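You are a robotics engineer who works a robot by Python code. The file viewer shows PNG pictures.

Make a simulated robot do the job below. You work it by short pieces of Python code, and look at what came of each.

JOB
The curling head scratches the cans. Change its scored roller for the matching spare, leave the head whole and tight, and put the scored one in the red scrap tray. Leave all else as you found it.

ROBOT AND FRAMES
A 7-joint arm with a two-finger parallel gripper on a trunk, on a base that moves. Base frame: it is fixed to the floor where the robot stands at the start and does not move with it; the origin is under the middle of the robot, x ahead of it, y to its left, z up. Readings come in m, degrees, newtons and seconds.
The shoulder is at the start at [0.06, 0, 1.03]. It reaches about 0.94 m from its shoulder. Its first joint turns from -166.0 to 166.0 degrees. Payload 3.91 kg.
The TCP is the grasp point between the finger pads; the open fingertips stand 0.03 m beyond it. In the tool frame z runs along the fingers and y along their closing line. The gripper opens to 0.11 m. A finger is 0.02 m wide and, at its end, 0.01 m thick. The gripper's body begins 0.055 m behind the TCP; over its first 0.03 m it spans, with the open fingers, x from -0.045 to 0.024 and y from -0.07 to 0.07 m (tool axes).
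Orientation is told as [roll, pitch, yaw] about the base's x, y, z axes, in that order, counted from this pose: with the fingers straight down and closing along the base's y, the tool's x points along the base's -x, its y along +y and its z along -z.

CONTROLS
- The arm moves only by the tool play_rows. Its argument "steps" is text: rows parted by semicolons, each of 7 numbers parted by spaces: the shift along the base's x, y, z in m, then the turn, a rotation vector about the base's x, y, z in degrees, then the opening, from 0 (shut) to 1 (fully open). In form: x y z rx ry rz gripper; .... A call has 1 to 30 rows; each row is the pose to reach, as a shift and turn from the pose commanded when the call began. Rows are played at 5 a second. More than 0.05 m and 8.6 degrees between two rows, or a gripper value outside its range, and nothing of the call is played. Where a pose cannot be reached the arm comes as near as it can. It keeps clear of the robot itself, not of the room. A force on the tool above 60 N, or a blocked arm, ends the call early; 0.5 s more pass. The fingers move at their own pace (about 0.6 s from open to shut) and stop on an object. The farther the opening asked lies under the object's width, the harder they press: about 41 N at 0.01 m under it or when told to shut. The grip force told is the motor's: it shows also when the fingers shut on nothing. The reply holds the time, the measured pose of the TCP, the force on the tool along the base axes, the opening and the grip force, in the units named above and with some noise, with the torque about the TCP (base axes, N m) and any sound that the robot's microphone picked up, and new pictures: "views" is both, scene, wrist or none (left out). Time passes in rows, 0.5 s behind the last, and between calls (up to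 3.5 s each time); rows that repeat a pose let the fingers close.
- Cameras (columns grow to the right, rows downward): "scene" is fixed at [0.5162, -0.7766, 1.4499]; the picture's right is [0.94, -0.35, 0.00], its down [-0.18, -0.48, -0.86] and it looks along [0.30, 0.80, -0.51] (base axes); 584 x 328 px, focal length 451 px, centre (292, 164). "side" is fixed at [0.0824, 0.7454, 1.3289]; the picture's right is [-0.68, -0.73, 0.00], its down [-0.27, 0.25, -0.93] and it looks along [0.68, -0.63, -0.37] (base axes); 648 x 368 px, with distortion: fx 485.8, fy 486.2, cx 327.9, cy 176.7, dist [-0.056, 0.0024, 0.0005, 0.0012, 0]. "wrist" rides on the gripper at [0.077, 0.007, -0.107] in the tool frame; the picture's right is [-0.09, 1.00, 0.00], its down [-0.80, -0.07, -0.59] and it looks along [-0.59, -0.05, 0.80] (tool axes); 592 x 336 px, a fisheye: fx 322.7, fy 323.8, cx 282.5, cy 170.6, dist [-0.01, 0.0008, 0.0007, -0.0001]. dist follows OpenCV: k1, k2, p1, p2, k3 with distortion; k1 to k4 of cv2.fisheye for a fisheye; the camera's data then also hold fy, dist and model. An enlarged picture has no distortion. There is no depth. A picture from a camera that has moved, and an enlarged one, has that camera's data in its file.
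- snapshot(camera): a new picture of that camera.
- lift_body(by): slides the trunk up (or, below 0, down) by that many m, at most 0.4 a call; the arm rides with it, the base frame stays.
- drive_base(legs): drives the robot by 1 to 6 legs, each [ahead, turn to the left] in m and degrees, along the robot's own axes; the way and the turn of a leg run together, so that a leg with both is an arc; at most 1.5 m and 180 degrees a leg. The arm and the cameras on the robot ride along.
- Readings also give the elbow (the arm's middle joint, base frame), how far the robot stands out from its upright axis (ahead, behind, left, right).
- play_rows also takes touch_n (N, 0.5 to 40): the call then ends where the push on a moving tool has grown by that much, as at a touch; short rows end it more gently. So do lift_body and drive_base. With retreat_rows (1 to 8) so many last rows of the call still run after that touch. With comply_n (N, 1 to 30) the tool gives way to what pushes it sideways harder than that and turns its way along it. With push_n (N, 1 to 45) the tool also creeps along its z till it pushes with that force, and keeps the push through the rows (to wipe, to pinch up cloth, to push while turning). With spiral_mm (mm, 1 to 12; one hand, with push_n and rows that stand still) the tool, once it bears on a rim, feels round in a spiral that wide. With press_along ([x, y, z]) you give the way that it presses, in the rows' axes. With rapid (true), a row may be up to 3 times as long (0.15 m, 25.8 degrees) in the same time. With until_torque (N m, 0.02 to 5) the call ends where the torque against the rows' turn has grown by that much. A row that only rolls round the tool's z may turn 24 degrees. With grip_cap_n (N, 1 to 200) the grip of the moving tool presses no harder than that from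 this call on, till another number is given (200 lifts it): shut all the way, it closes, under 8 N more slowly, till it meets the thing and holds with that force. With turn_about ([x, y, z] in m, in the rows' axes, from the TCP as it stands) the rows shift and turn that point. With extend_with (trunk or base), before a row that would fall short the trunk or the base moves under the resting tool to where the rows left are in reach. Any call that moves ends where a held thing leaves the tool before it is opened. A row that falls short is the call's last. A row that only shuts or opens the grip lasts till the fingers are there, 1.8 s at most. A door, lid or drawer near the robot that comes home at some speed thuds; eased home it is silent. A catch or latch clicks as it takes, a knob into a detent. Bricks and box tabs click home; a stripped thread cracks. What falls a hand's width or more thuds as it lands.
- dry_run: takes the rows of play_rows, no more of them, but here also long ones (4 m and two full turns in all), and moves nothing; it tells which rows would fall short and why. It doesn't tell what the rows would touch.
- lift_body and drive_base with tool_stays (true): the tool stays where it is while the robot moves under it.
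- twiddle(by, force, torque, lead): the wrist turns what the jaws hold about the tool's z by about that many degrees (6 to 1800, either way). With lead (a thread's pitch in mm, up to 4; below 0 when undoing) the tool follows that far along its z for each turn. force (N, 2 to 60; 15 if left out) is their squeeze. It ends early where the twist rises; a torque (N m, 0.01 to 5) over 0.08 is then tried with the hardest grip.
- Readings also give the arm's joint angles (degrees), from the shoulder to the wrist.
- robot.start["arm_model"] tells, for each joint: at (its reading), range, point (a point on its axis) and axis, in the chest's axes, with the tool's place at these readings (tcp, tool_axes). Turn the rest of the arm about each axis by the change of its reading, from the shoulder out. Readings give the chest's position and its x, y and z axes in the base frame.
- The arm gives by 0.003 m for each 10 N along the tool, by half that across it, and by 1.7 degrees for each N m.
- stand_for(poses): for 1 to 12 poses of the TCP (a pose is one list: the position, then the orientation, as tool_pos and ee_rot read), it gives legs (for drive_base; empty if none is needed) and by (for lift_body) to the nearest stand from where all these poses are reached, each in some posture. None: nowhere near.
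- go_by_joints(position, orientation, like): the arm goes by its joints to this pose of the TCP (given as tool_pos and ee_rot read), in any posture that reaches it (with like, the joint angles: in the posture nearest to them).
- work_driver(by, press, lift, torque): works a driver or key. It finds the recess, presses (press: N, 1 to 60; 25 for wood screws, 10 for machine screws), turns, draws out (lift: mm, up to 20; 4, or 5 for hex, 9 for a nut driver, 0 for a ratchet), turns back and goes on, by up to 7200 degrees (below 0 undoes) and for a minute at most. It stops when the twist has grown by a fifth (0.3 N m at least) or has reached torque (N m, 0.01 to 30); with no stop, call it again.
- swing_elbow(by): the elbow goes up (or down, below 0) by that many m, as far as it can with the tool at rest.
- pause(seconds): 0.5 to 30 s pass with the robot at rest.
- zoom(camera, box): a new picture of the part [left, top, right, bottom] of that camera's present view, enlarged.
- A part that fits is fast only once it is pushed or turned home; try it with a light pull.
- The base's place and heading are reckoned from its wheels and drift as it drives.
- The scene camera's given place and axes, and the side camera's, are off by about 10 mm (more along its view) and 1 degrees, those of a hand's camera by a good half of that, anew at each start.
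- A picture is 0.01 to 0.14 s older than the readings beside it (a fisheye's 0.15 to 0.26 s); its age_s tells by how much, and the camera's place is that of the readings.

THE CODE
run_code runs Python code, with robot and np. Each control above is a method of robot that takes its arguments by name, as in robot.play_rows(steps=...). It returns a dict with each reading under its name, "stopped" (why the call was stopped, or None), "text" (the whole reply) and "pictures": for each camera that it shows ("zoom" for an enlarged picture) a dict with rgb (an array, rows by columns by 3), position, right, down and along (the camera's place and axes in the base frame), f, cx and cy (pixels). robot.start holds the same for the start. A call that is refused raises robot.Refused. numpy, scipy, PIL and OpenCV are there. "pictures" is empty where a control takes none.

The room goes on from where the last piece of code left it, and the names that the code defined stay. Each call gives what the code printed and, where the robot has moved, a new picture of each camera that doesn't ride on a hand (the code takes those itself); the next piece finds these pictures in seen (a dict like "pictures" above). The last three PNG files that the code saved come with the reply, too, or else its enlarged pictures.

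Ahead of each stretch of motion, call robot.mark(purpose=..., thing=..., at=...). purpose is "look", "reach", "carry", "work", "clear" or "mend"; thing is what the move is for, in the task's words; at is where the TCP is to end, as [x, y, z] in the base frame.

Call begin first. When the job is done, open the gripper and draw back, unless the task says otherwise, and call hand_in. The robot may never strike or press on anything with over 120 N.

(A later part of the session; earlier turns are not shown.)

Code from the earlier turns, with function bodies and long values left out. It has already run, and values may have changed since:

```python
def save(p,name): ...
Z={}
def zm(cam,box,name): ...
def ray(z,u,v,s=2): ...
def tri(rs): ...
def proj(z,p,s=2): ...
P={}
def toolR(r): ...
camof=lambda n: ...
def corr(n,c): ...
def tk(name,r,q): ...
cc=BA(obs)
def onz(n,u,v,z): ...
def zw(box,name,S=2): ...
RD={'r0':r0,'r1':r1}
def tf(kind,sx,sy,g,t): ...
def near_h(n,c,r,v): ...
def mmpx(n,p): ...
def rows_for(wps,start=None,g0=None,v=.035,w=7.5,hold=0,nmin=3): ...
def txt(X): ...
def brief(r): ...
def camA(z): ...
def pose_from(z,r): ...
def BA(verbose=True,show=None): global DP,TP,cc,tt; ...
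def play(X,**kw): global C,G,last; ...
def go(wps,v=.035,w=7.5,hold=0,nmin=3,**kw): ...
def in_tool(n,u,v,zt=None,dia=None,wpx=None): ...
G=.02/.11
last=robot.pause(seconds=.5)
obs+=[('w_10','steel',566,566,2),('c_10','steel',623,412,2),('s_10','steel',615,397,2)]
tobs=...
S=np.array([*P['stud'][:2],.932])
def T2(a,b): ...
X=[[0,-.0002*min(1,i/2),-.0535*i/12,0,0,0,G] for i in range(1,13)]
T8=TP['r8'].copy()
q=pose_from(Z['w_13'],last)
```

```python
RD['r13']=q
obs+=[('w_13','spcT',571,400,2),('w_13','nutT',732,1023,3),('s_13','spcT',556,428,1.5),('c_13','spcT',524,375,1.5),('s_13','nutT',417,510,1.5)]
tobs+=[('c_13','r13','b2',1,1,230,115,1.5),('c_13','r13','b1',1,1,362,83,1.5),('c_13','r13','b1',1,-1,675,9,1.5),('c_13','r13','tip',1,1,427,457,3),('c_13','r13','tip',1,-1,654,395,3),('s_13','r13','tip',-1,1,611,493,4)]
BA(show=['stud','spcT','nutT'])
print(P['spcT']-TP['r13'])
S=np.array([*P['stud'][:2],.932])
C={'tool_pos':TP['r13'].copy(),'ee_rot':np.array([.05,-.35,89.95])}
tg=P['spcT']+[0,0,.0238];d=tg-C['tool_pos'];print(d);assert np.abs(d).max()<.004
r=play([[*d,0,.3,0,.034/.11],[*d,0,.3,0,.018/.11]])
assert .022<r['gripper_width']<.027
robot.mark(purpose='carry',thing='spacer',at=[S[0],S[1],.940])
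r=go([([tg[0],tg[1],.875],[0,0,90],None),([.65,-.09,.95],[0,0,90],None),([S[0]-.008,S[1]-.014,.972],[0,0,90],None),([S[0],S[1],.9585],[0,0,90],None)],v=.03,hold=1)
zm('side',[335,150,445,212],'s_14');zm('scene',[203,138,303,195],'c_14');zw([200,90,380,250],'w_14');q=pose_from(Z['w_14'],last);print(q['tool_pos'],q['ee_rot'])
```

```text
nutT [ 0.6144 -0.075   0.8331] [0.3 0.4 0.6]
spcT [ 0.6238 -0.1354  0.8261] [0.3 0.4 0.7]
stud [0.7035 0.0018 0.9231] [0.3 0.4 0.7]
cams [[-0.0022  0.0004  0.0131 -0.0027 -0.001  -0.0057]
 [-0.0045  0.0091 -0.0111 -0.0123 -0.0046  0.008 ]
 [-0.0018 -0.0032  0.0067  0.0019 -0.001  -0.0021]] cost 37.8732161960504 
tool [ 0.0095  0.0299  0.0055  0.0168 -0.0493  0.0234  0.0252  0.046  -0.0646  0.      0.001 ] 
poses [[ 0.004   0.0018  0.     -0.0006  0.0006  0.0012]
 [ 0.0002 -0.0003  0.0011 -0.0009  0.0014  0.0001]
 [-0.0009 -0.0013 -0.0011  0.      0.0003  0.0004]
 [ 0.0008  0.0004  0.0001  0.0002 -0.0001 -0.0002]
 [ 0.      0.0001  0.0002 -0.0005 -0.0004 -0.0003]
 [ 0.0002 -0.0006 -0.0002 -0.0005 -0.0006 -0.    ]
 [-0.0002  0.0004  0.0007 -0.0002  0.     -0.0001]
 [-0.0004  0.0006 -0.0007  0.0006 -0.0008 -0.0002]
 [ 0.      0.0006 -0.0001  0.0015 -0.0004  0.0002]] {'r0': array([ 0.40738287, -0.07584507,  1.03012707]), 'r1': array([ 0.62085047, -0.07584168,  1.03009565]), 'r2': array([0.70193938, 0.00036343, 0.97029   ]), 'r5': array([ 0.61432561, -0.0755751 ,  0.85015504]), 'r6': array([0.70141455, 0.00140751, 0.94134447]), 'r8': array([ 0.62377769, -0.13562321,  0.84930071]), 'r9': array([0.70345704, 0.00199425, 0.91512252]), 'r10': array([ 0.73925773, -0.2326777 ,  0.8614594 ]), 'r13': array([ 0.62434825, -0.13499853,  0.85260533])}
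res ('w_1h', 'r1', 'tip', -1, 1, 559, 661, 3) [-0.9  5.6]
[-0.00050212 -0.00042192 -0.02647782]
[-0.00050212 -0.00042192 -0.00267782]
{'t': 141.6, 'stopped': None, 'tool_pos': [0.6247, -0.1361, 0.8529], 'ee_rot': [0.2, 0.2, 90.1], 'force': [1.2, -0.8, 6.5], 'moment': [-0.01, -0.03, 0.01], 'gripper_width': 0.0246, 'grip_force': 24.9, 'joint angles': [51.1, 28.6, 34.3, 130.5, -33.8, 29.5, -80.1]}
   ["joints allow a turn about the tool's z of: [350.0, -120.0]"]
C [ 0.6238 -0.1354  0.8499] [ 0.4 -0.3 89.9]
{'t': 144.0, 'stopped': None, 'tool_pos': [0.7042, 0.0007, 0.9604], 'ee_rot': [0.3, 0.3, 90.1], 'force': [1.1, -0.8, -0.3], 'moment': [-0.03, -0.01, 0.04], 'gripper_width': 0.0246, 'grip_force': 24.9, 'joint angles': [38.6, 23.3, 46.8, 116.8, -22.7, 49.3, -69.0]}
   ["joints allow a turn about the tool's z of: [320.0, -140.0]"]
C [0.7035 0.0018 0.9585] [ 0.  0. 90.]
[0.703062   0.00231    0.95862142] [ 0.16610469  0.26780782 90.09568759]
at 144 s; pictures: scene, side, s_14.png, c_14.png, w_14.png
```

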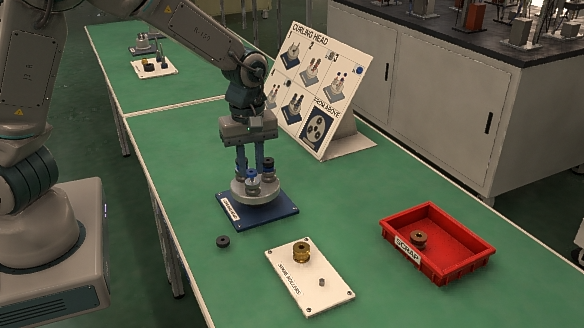

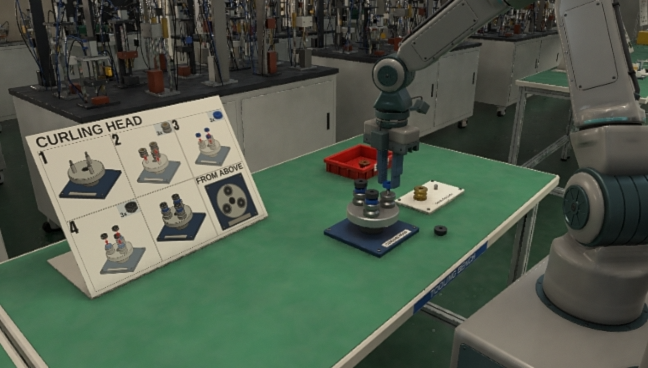

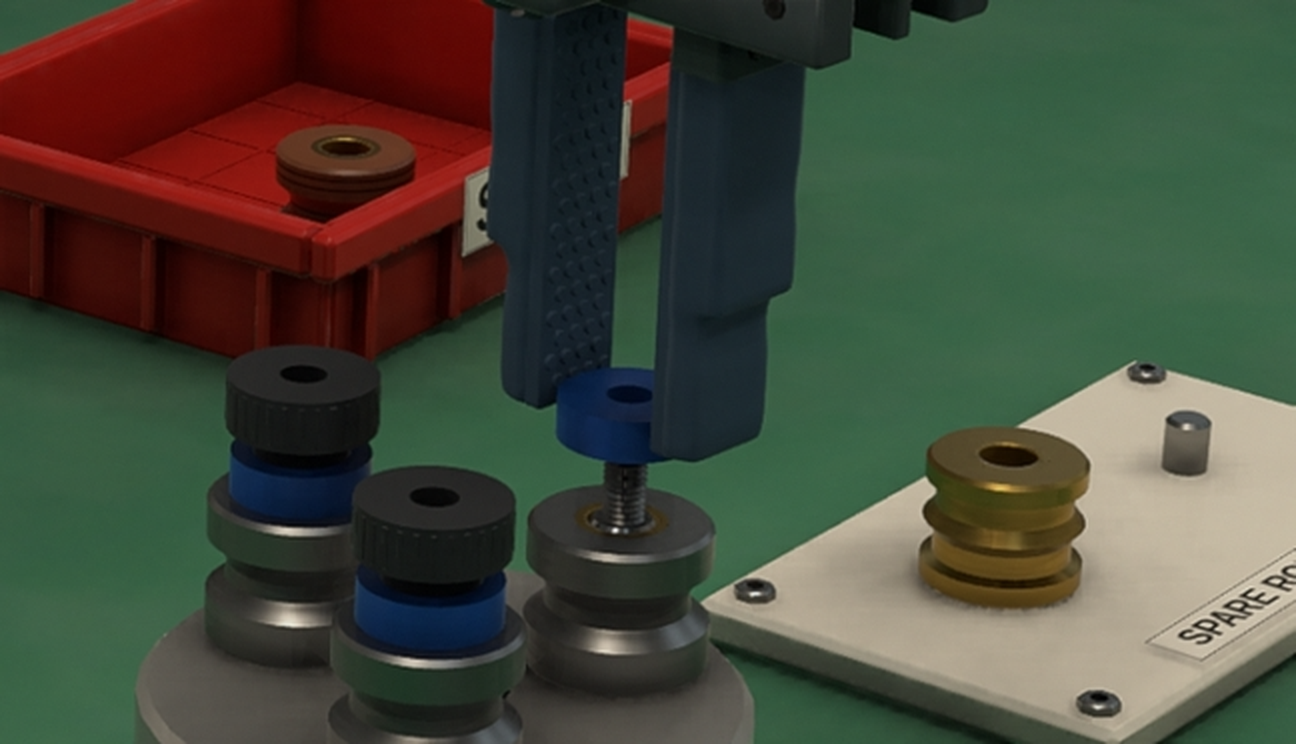

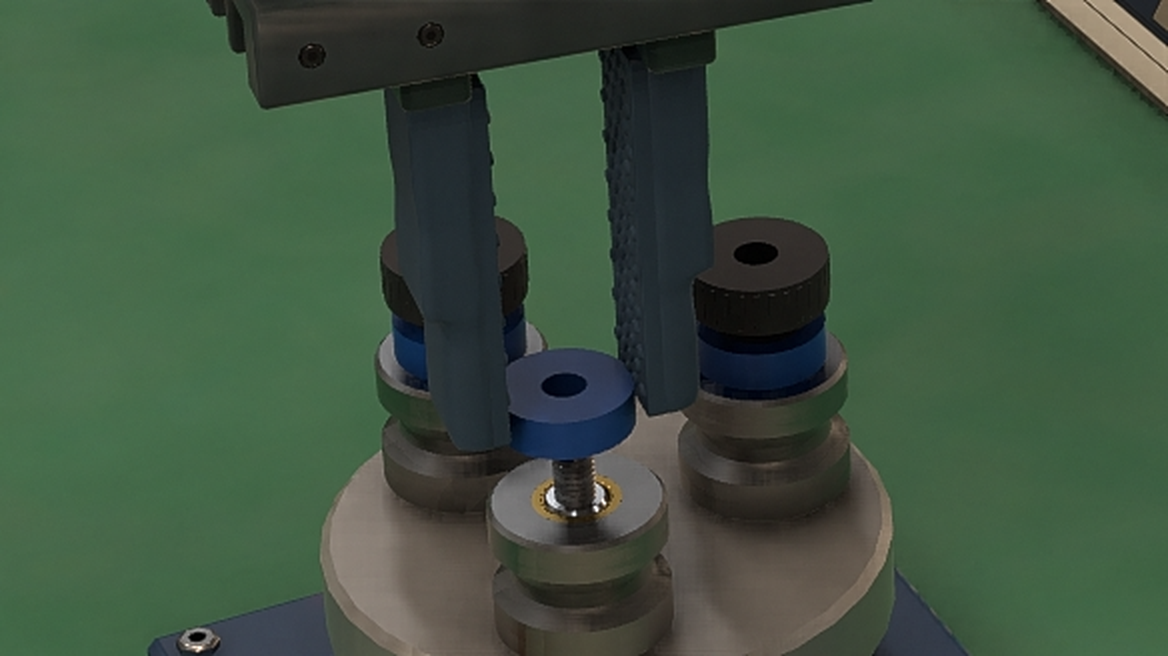

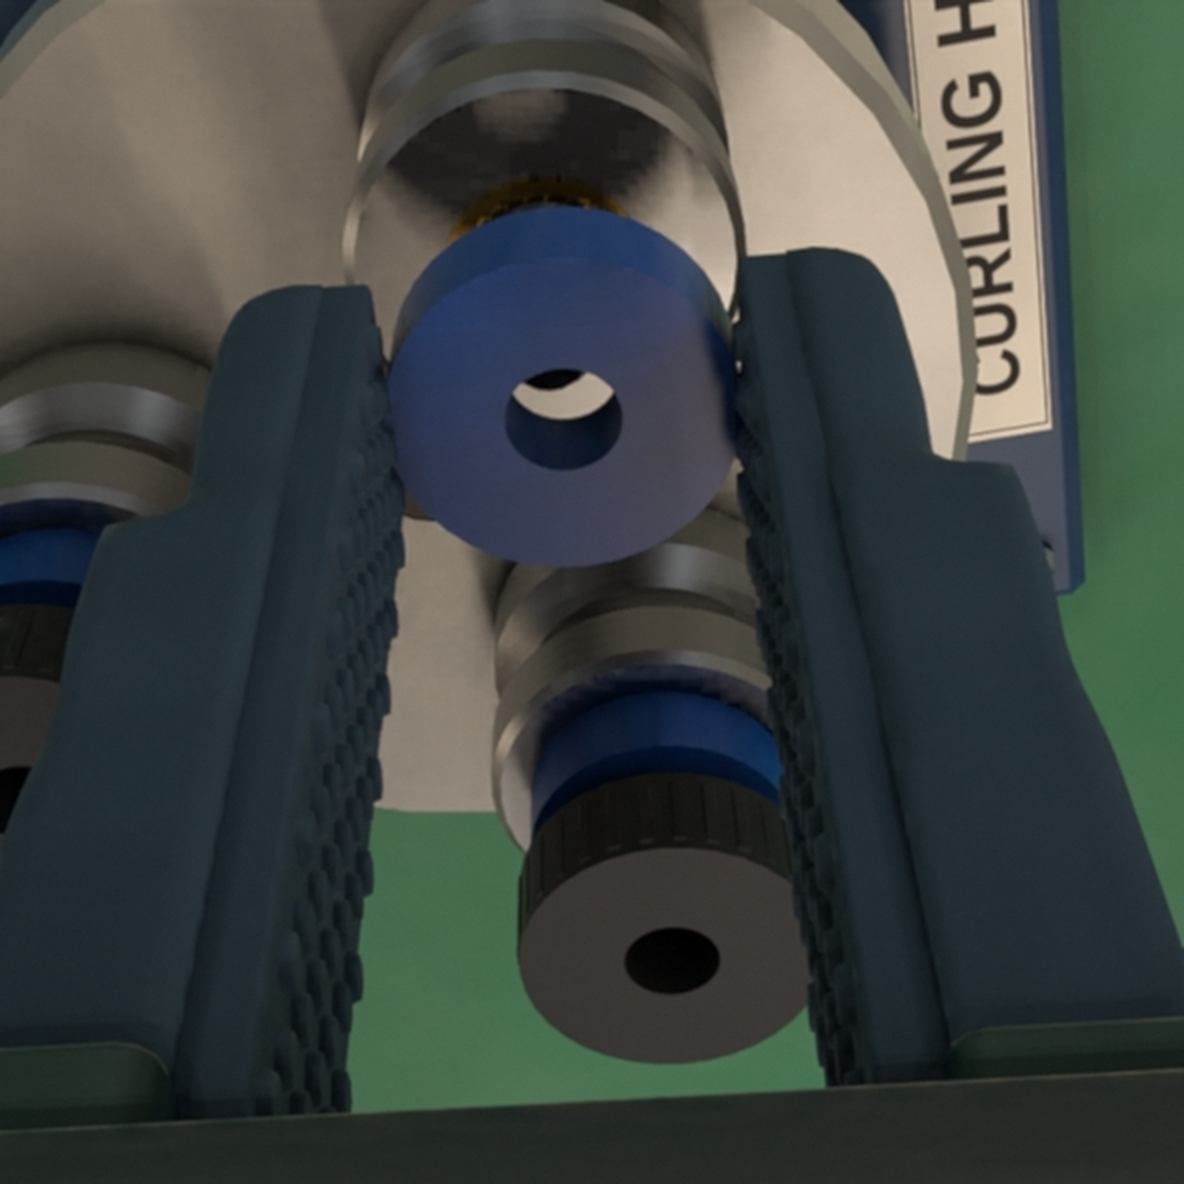

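```python
b=T2(('s_14',630,394),('c_14',564,384));ax=np.array([.7036,.00165]);print('bore',b,b[:2]-ax)
print(in_tool('w_14',564,419,zt=.0255),in_tool('w_14',564,419,zt=.025))
```

```text
bore [0.70302717 0.0022678  0.93308707] [-0.00057283  0.0006178 ]
[-0.00019744 -0.00004619  0.0255    ] [ 0.00010592 -0.00002555  0.025     ]
at 144 s; pictures: none, as the robot has not moved
```

```python
dx,dy=.0006,-.0004
X=[[dx,dy,-.0008,0,-.2,0,G]]+[[dx,dy,-.0008-.019*i/7,0,-.2,0,G] for i in range(1,8)]
r=play(X,touch_n=5)
zm('side',[335,160,445,222],'s_15');zm('scene',[203,143,303,200],'c_15');zw([200,90,380,250],'w_15');q=pose_from(Z['w_15'],last);print(q['tool_pos'],q['ee_rot'])
```

```text
{'t': 146.2, 'stopped': "stopped in row 8: the force on the tool changed by as much as was asked; the commanded pose now lies on the row's line, as far along as the tool got", 'tool_pos': [0.7041, 0.0012, 0.944], 'ee_rot': [0.2, 0.3, 90.1], 'force': [0.0, -0.4, 0.5], 'moment': [-0.02, 0.02, 0.0], 'gripper_width': 0.0246, 'grip_force': 24.1, 'joint angles': [37.4, 24.9, 45.4, 117.5, -24.5, 47.2, -67.6]}
   ["joints allow a turn about the tool's z of: [320.0, -140.0]", "stopped in row 8: the force on the tool changed by as much as was asked; the commanded pose now lies on the row's line, as far along as the tool got"]
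C [0.7041 0.0014 0.9387] [-0.2  0.  90. ]
[0.70348824 0.00273452 0.94329583] [ 0.0975359   0.14342059 90.02210067]
at 146 s; pictures: scene, side, s_15.png, c_15.png, w_15.png
```

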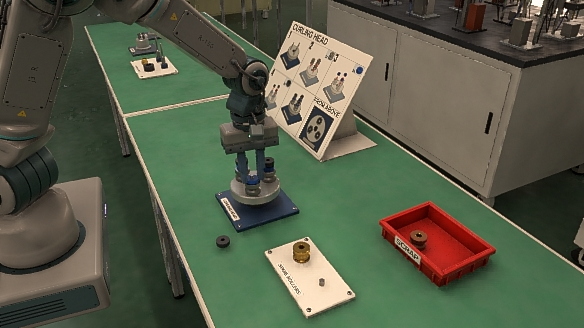

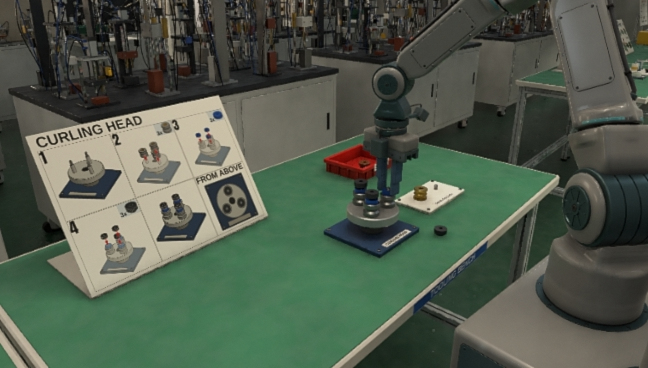

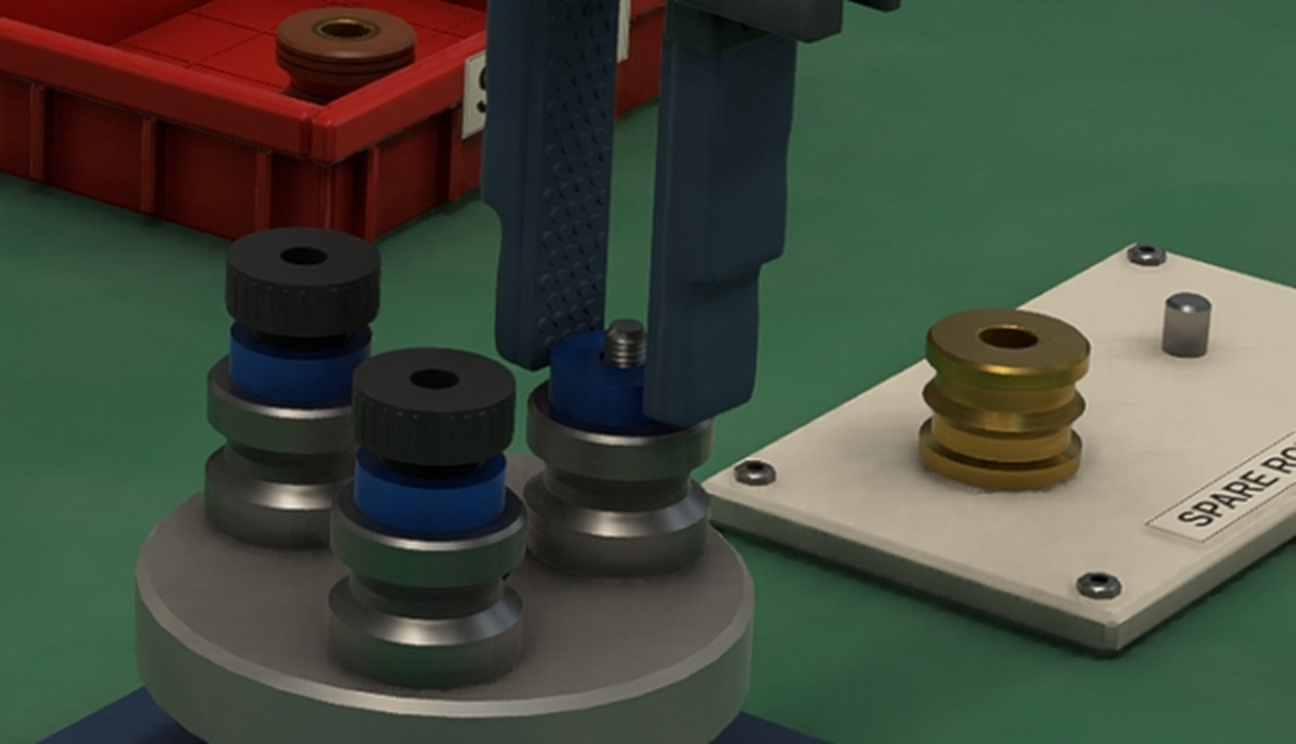

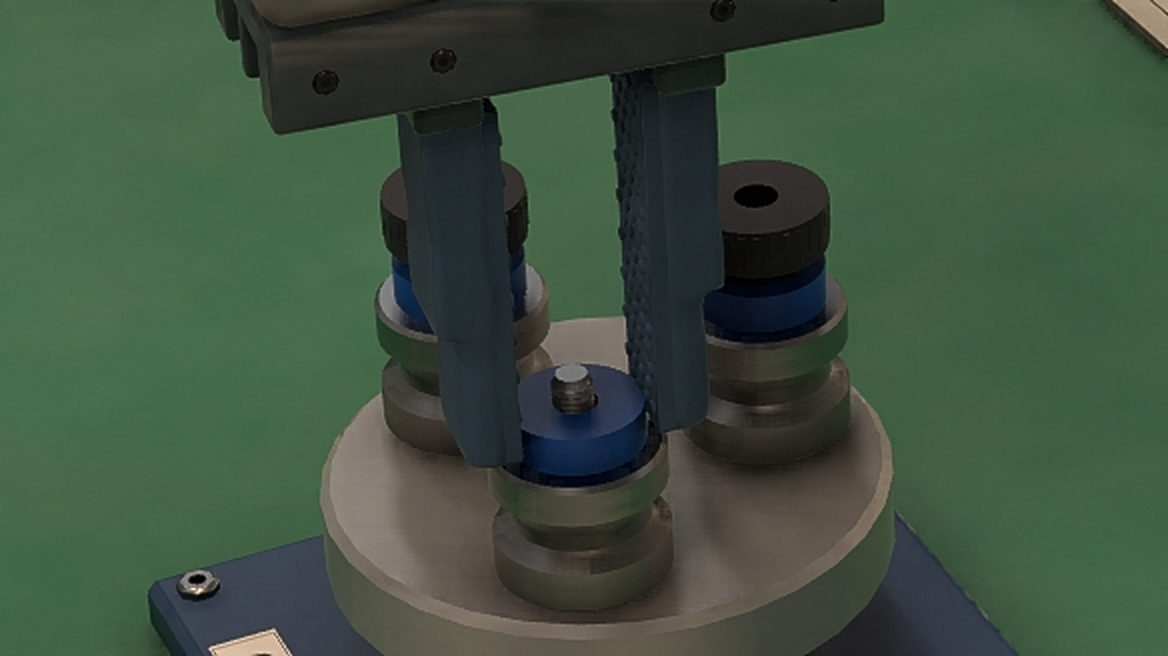

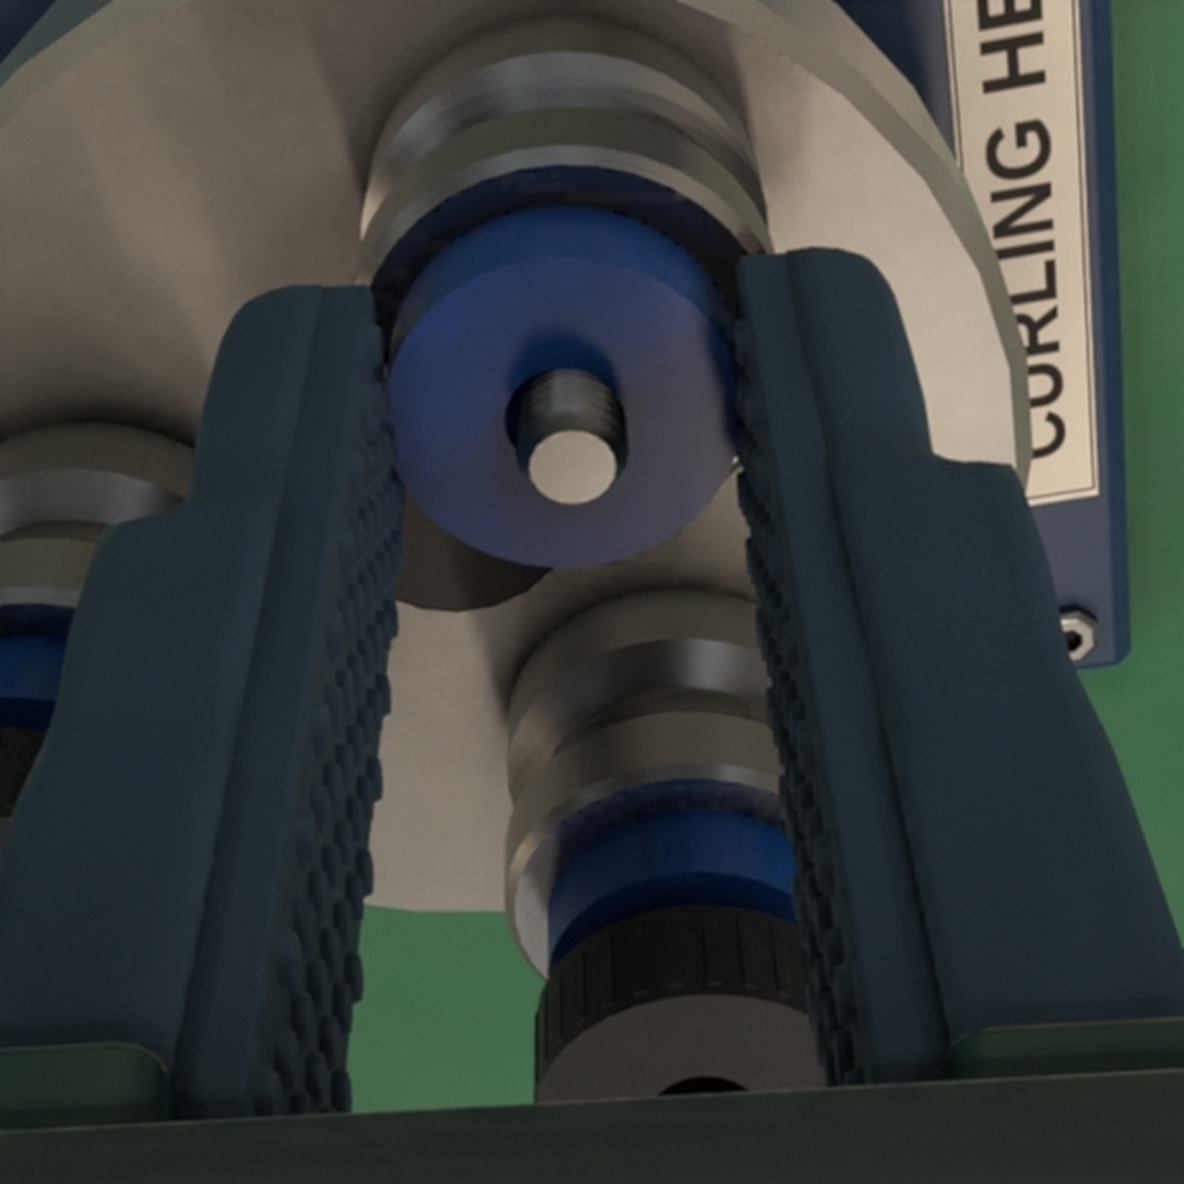

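```python
C={'tool_pos':np.array([.7038,.0020,.9425]),'ee_rot':np.array([.1,.15,90.])}
N=P['nutT'].copy()
robot.mark(purpose='clear',thing='spacer',at=[.7038,.002,.968])
play([[0,0,0,0,0,0,.037/.11]])
robot.mark(purpose='reach',thing='nut',at=[N[0],N[1],.8512])
r=go([([.7038,.002,.964],[0,0,90],None),([.665,-.035,.965],[0,0,90],None),([N[0]+.004,N[1]+.003,.905],[0,0,90],.039),([N[0],N[1],.878],[0,0,90],None),([N[0],N[1],.8512],[0,0,90],None)],hold=1)
zm('side',[390,190,500,252],'s_16');zm('scene',[185,210,285,267],'c_16');zw([200,90,380,250],'w_16');q=pose_from(Z['w_16'],last);print(q['tool_pos'],q['ee_rot'])
```

```text
{'t': 146.8, 'stopped': None, 'tool_pos': [0.7056, 0.0007, 0.9443], 'ee_rot': [-0.2, 0.4, 90.1], 'force': [0.1, -0.5, -0.6], 'moment': [-0.02, 0.03, 0.01], 'gripper_width': 0.0364, 'grip_force': 0.0, 'joint angles': [37.3, 24.9, 45.3, 117.6, -24.7, 46.9, -67.5]}
   ['mean force: [0.1, -0.3, 0.52]', "joints allow a turn about the tool's z of: [320.0, -140.0]"]
C [0.7038 0.002  0.9425] [ 0.1  0.2 90. ]
{'t': 148.8, 'stopped': None, 'tool_pos': [0.6134, -0.0755, 0.8521], 'ee_rot': [-0.2, 0.2, 90.2], 'force': [0.4, 0.5, -0.1], 'moment': [0.01, 0.01, 0.0], 'gripper_width': 0.0389, 'grip_force': 0.2, 'joint angles': [43.0, 26.0, 34.1, 135.7, -34.3, 26.1, -70.4]}
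   ["joints allow a turn about the tool's z of: [340.0, -130.0]"]
C [ 0.6144 -0.075   0.8512] [ 0.  0. 90.]
[ 0.61499662 -0.07521364  0.85103812] [-0.2355201   0.06818607 90.10668588]
at 149 s; pictures: scene, side, s_16.png, c_16.png, w_16.png
```

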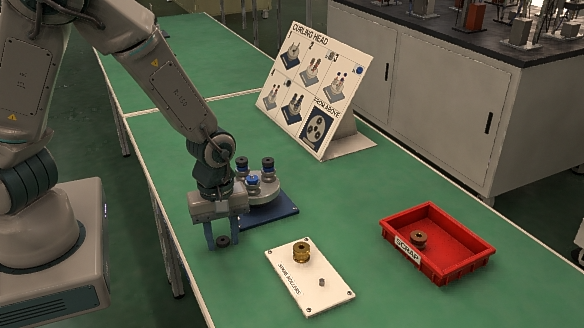

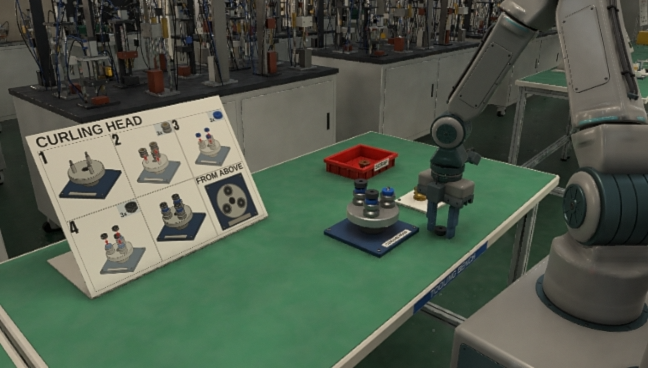

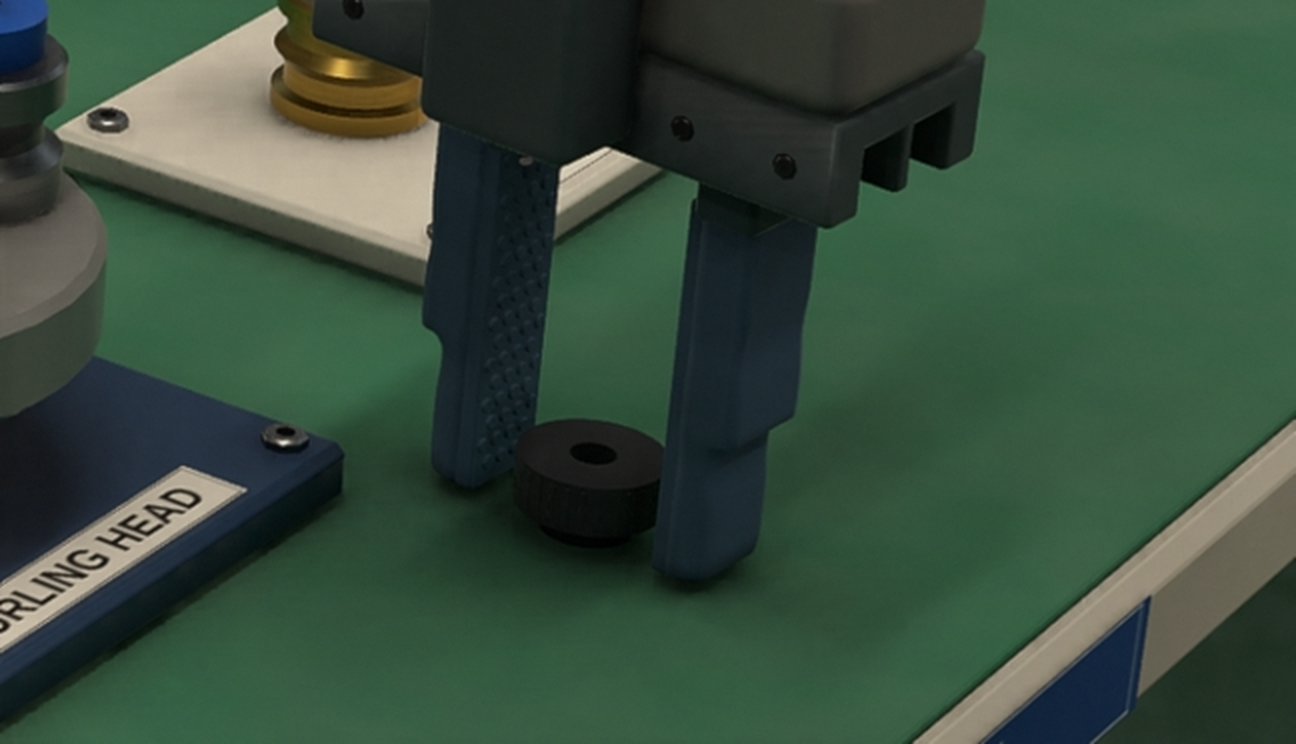

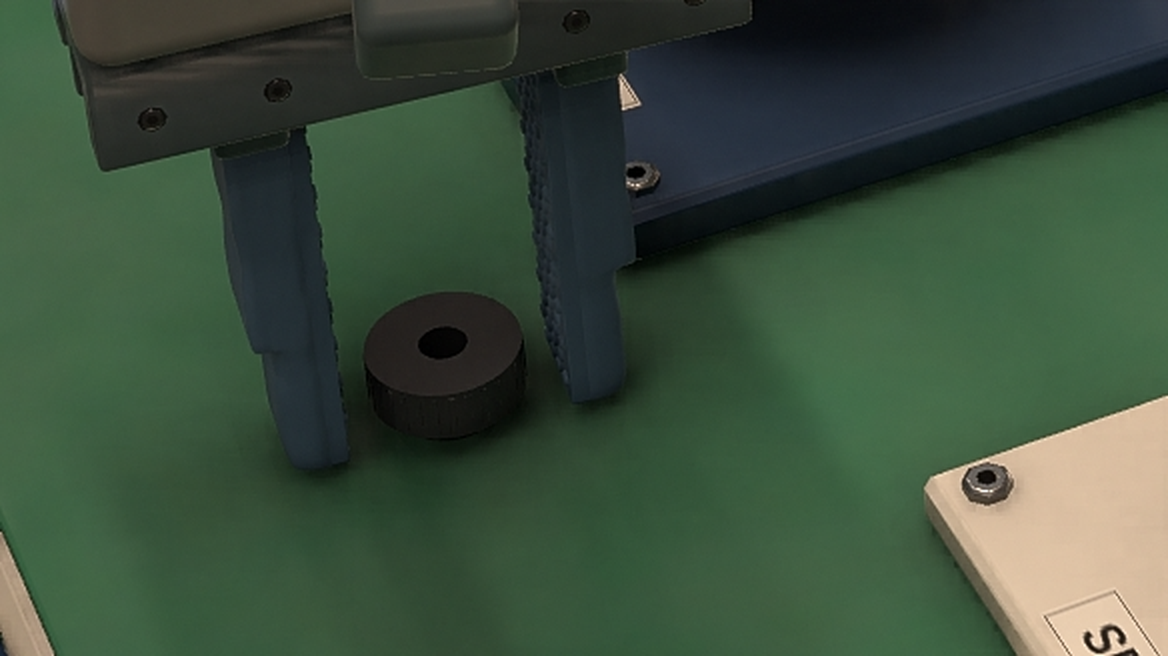

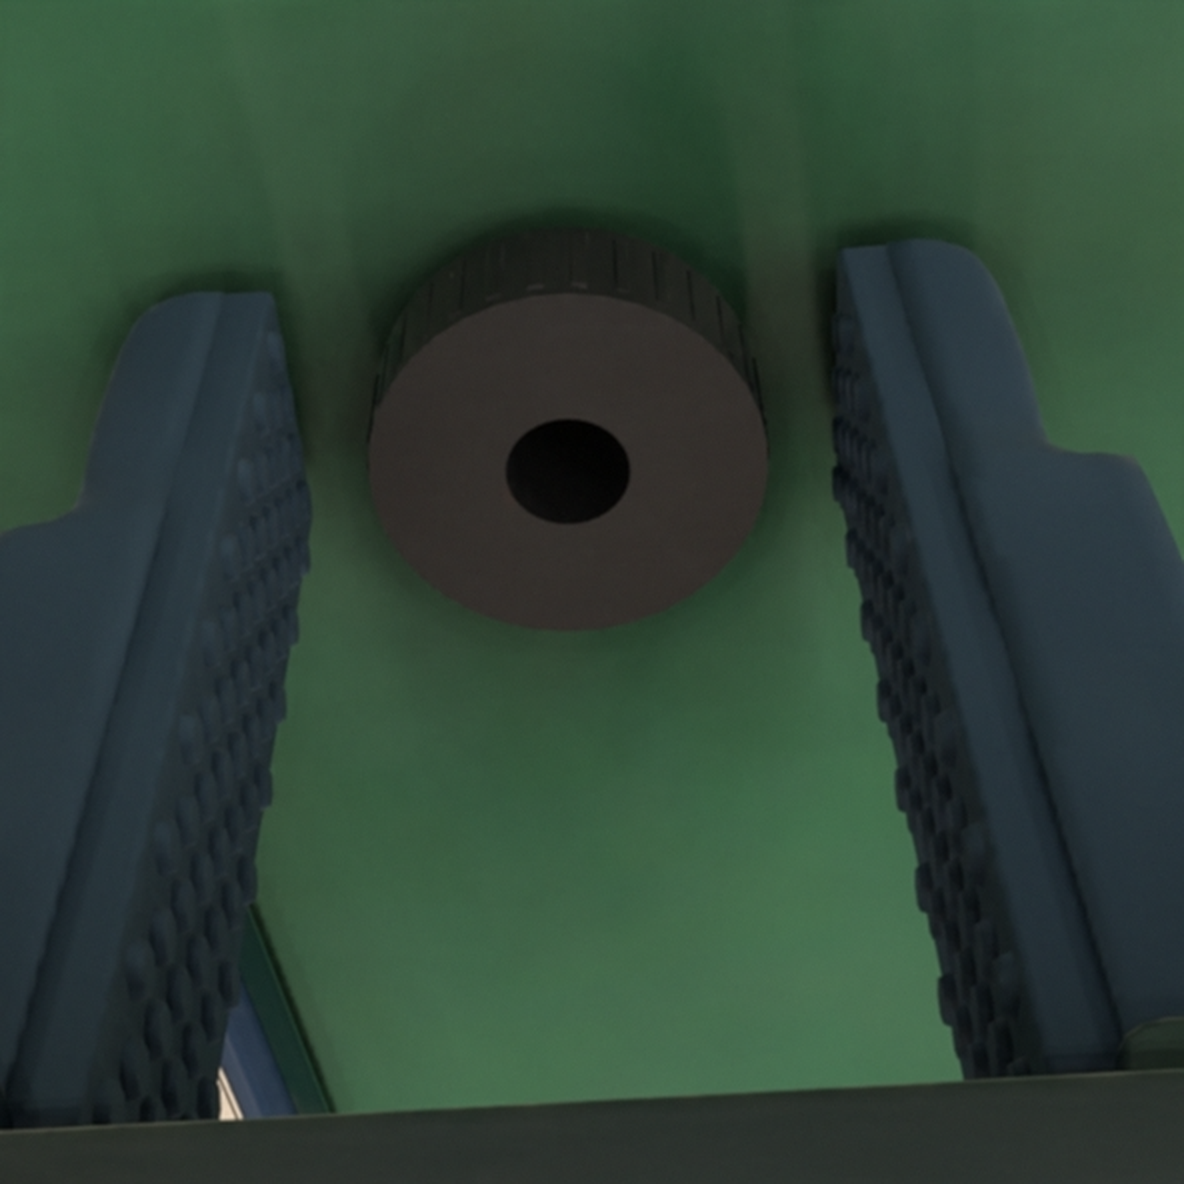

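```python
print(in_tool('w_16',568,471,zt=.0177))
r=play([[0,0,0,0,0,0,.018/.11]])
assert .024<r['gripper_width']<.029
robot.mark(purpose='carry',thing='nut',at=[S[0],S[1],.955])
r=go([([N[0],N[1],.88],[0,0,90],None),([.635,-.058,.955],[0,0,90],None),([S[0]-.012,S[1]-.01,.974],[0,0,90],None),([S[0],S[1],.9595],[0,0,90],None)],v=.03,hold=1)
zm('side',[335,150,445,212],'s_17');zm('scene',[203,138,303,195],'c_17');zw([200,90,380,250],'w_17');q=pose_from(Z['w_17'],last);print(q['tool_pos'],q['ee_rot'])
```

```text
[0.00033966 0.00022048 0.0177    ]
{'t': 149.4, 'stopped': None, 'tool_pos': [0.6136, -0.0754, 0.8526], 'ee_rot': [-0.3, 0.2, 90.2], 'force': [0.7, -0.8, -0.4], 'moment': [0.0, 0.02, -0.02], 'gripper_width': 0.0266, 'grip_force': 35.8, 'joint angles': [43.0, 25.9, 34.2, 135.7, -34.2, 26.1, -70.4]}
   ['mean force: [-0.04, 0.08, -0.1]', "joints allow a turn about the tool's z of: [340.0, -130.0]"]
C [ 0.6144 -0.075   0.8512] [ 0.  0. 90.]
{'t': 151.9, 'stopped': None, 'tool_pos': [0.7038, 0.0002, 0.9607], 'ee_rot': [-0.3, 0.2, 90.2], 'force': [-0.6, 0.4, -0.4], 'moment': [0.02, -0.02, 0.05], 'gripper_width': 0.0266, 'grip_force': 35.3, 'joint angles': [39.6, 23.2, 47.6, 117.1, -23.1, 48.9, -68.9]}
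   ["joints allow a turn about the tool's z of: [270.0, -140.0]"]
C [0.7035 0.0018 0.9595] [ 0.  0. 90.]
[0.70289925 0.00127029 0.95799031] [-0.27363165  0.18221842 90.08346305]
at 152 s; pictures: scene, side, s_17.png, c_17.png, w_17.png
```

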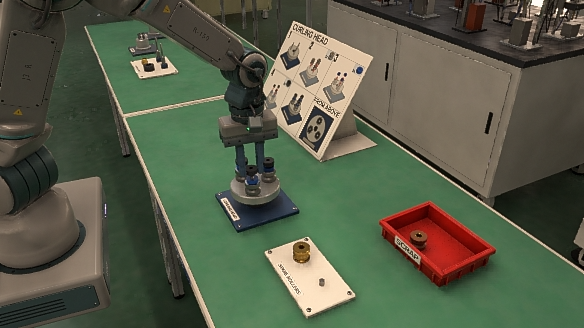

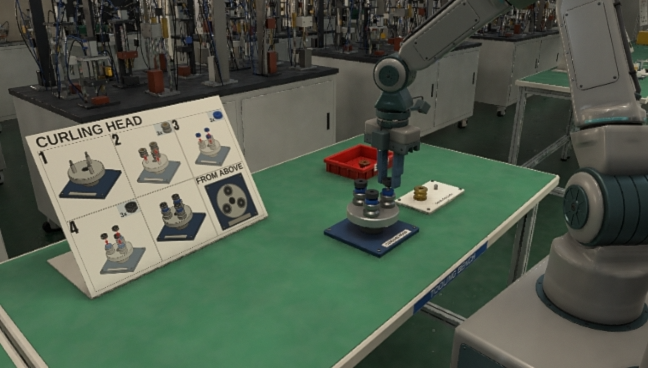

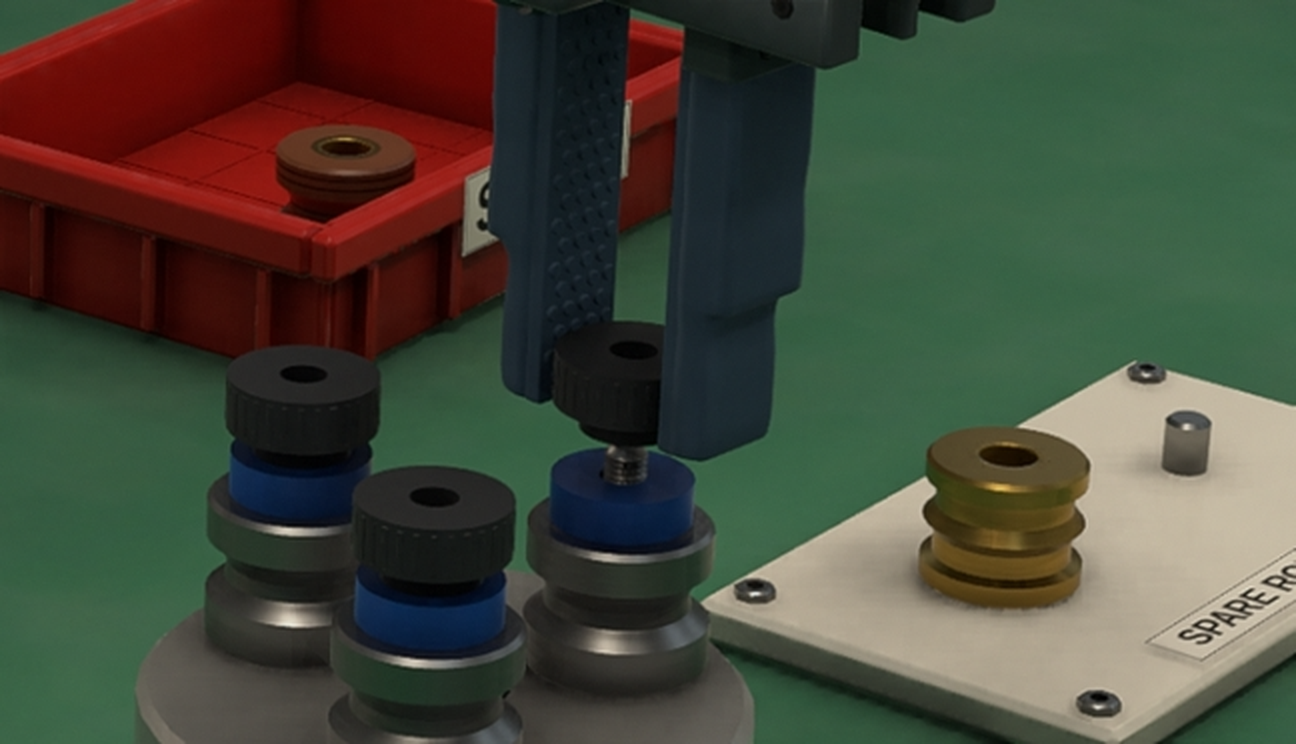

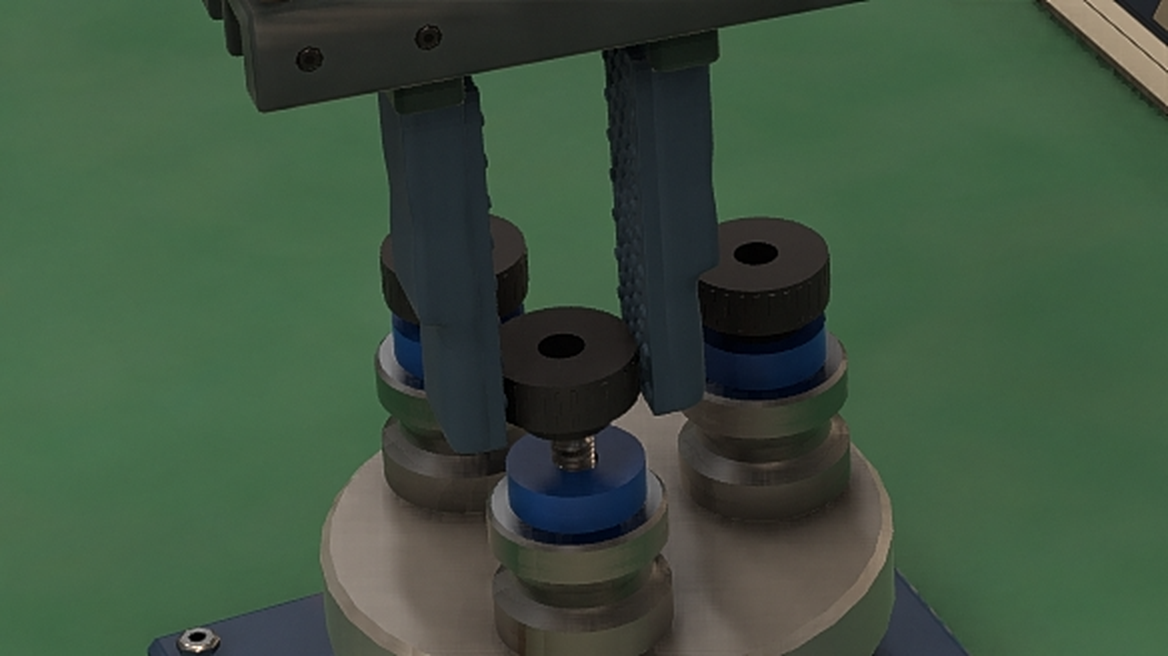

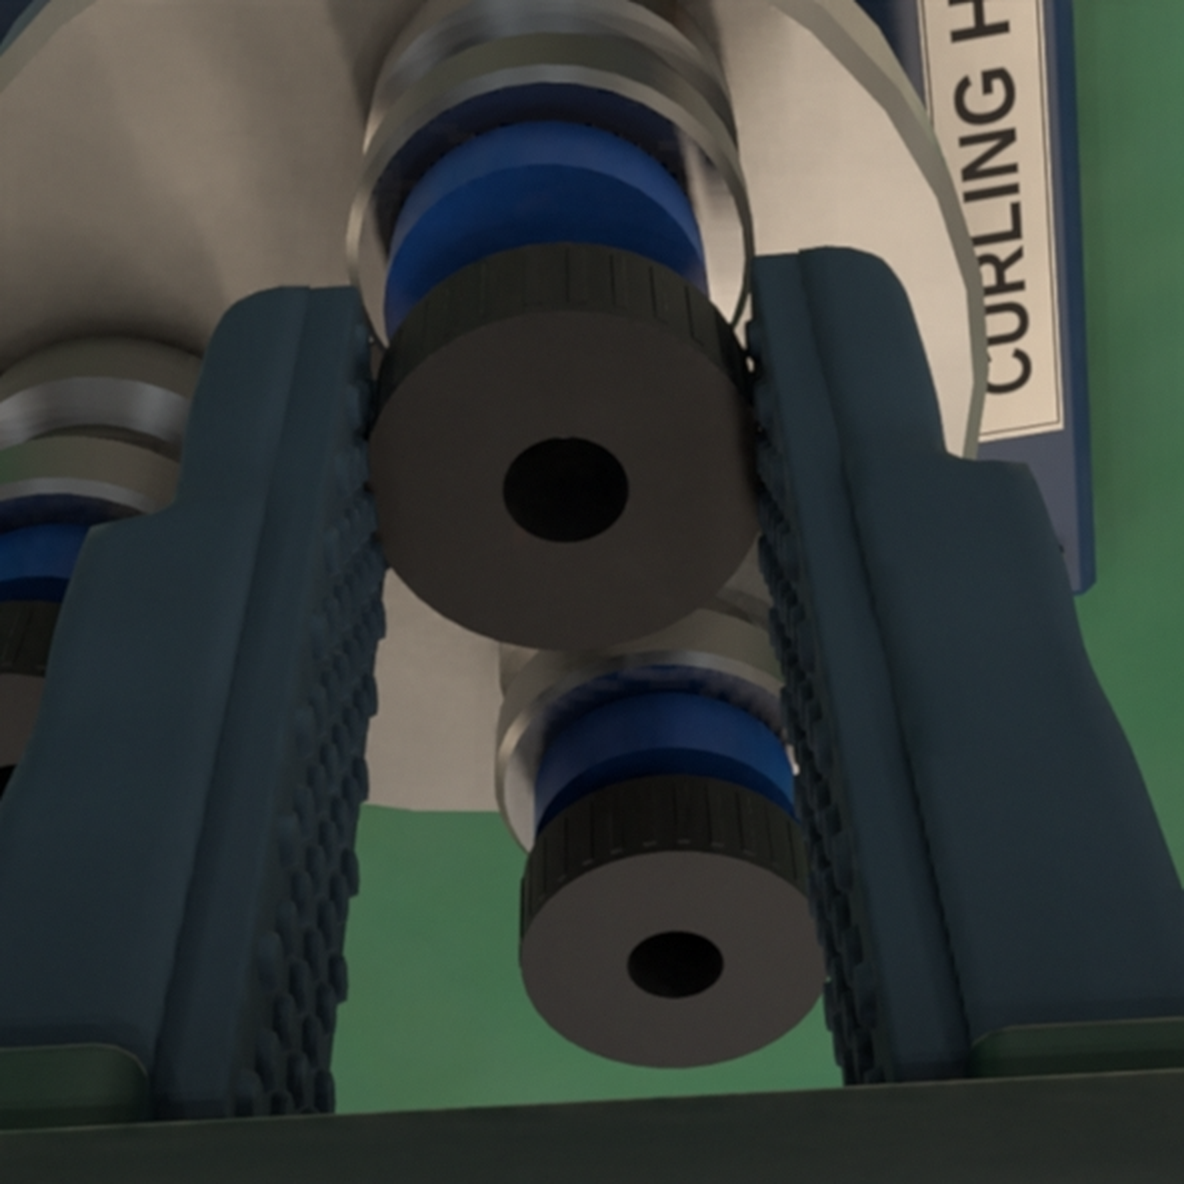

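```python
b=T2(('s_17',634,350),('c_17',561,346));print('nut',b,b[:2]-ax)
print(in_tool('w_17',566,489,zt=.0177),in_tool('w_17',566,489,zt=.017))
X=[[0,0,0,0,0,-20*i,G] for i in range(1,13)]
print(robot.dry_run(steps=txt(X))['text'])
```

```text
nut [0.70288035 0.00200261 0.94157926] [-0.00071965  0.00035261]
[-0.00112838 -0.00003344  0.0177    ] [-0.0006699  -0.00000269  0.017     ]
every row is in reach
at 152 s; pictures: scene, side
```

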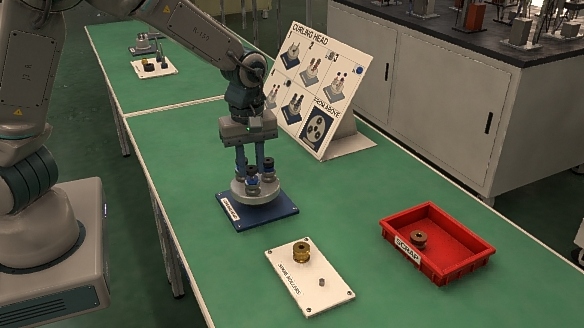

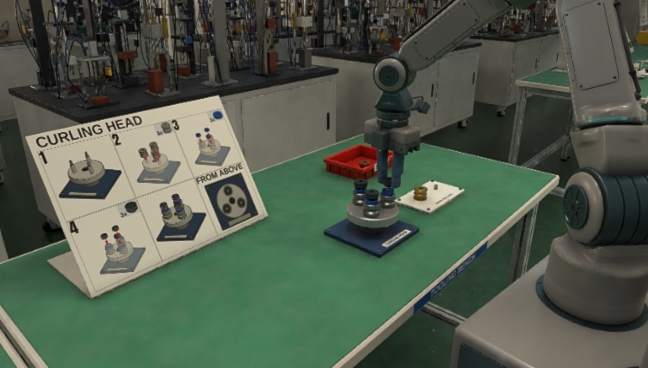

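```python
dx,dy=.0006,-.0002
X=[[dx,dy,-.0005,.2,-.15,0,G]]+[[dx,dy,-.0005-.0075*i/6,.2,-.15,0,G] for i in range(1,7)]
r=play(X,touch_n=3)
zm('side',[335,150,445,212],'s_18');zm('scene',[203,138,303,195],'c_18')
```

```text
{'t': 153.5, 'stopped': "stopped in row 6: the force on the tool changed by as much as was asked; the commanded pose now lies on the row's line, as far along as the tool got", 'tool_pos': [0.7044, 0.0003, 0.9558], 'ee_rot': [-0.1, 0.4, 90.1], 'force': [-1.3, -0.2, -2.9], 'moment': [-0.05, 0.08, 0.02], 'gripper_width': 0.0266, 'grip_force': 35.4, 'joint angles': [39.1, 23.8, 47.2, 117.1, -23.6, 48.6, -68.5]}
   ["joints allow a turn about the tool's z of: [320.0, -140.0]", "stopped in row 6: the force on the tool changed by as much as was asked; the commanded pose now lies on the row's line, as far along as the tool got"]
C [0.7041 0.0016 0.9515] [-0.2 -0.2 90. ]
at 154 s; pictures: scene, side, s_18.png, c_18.png
```

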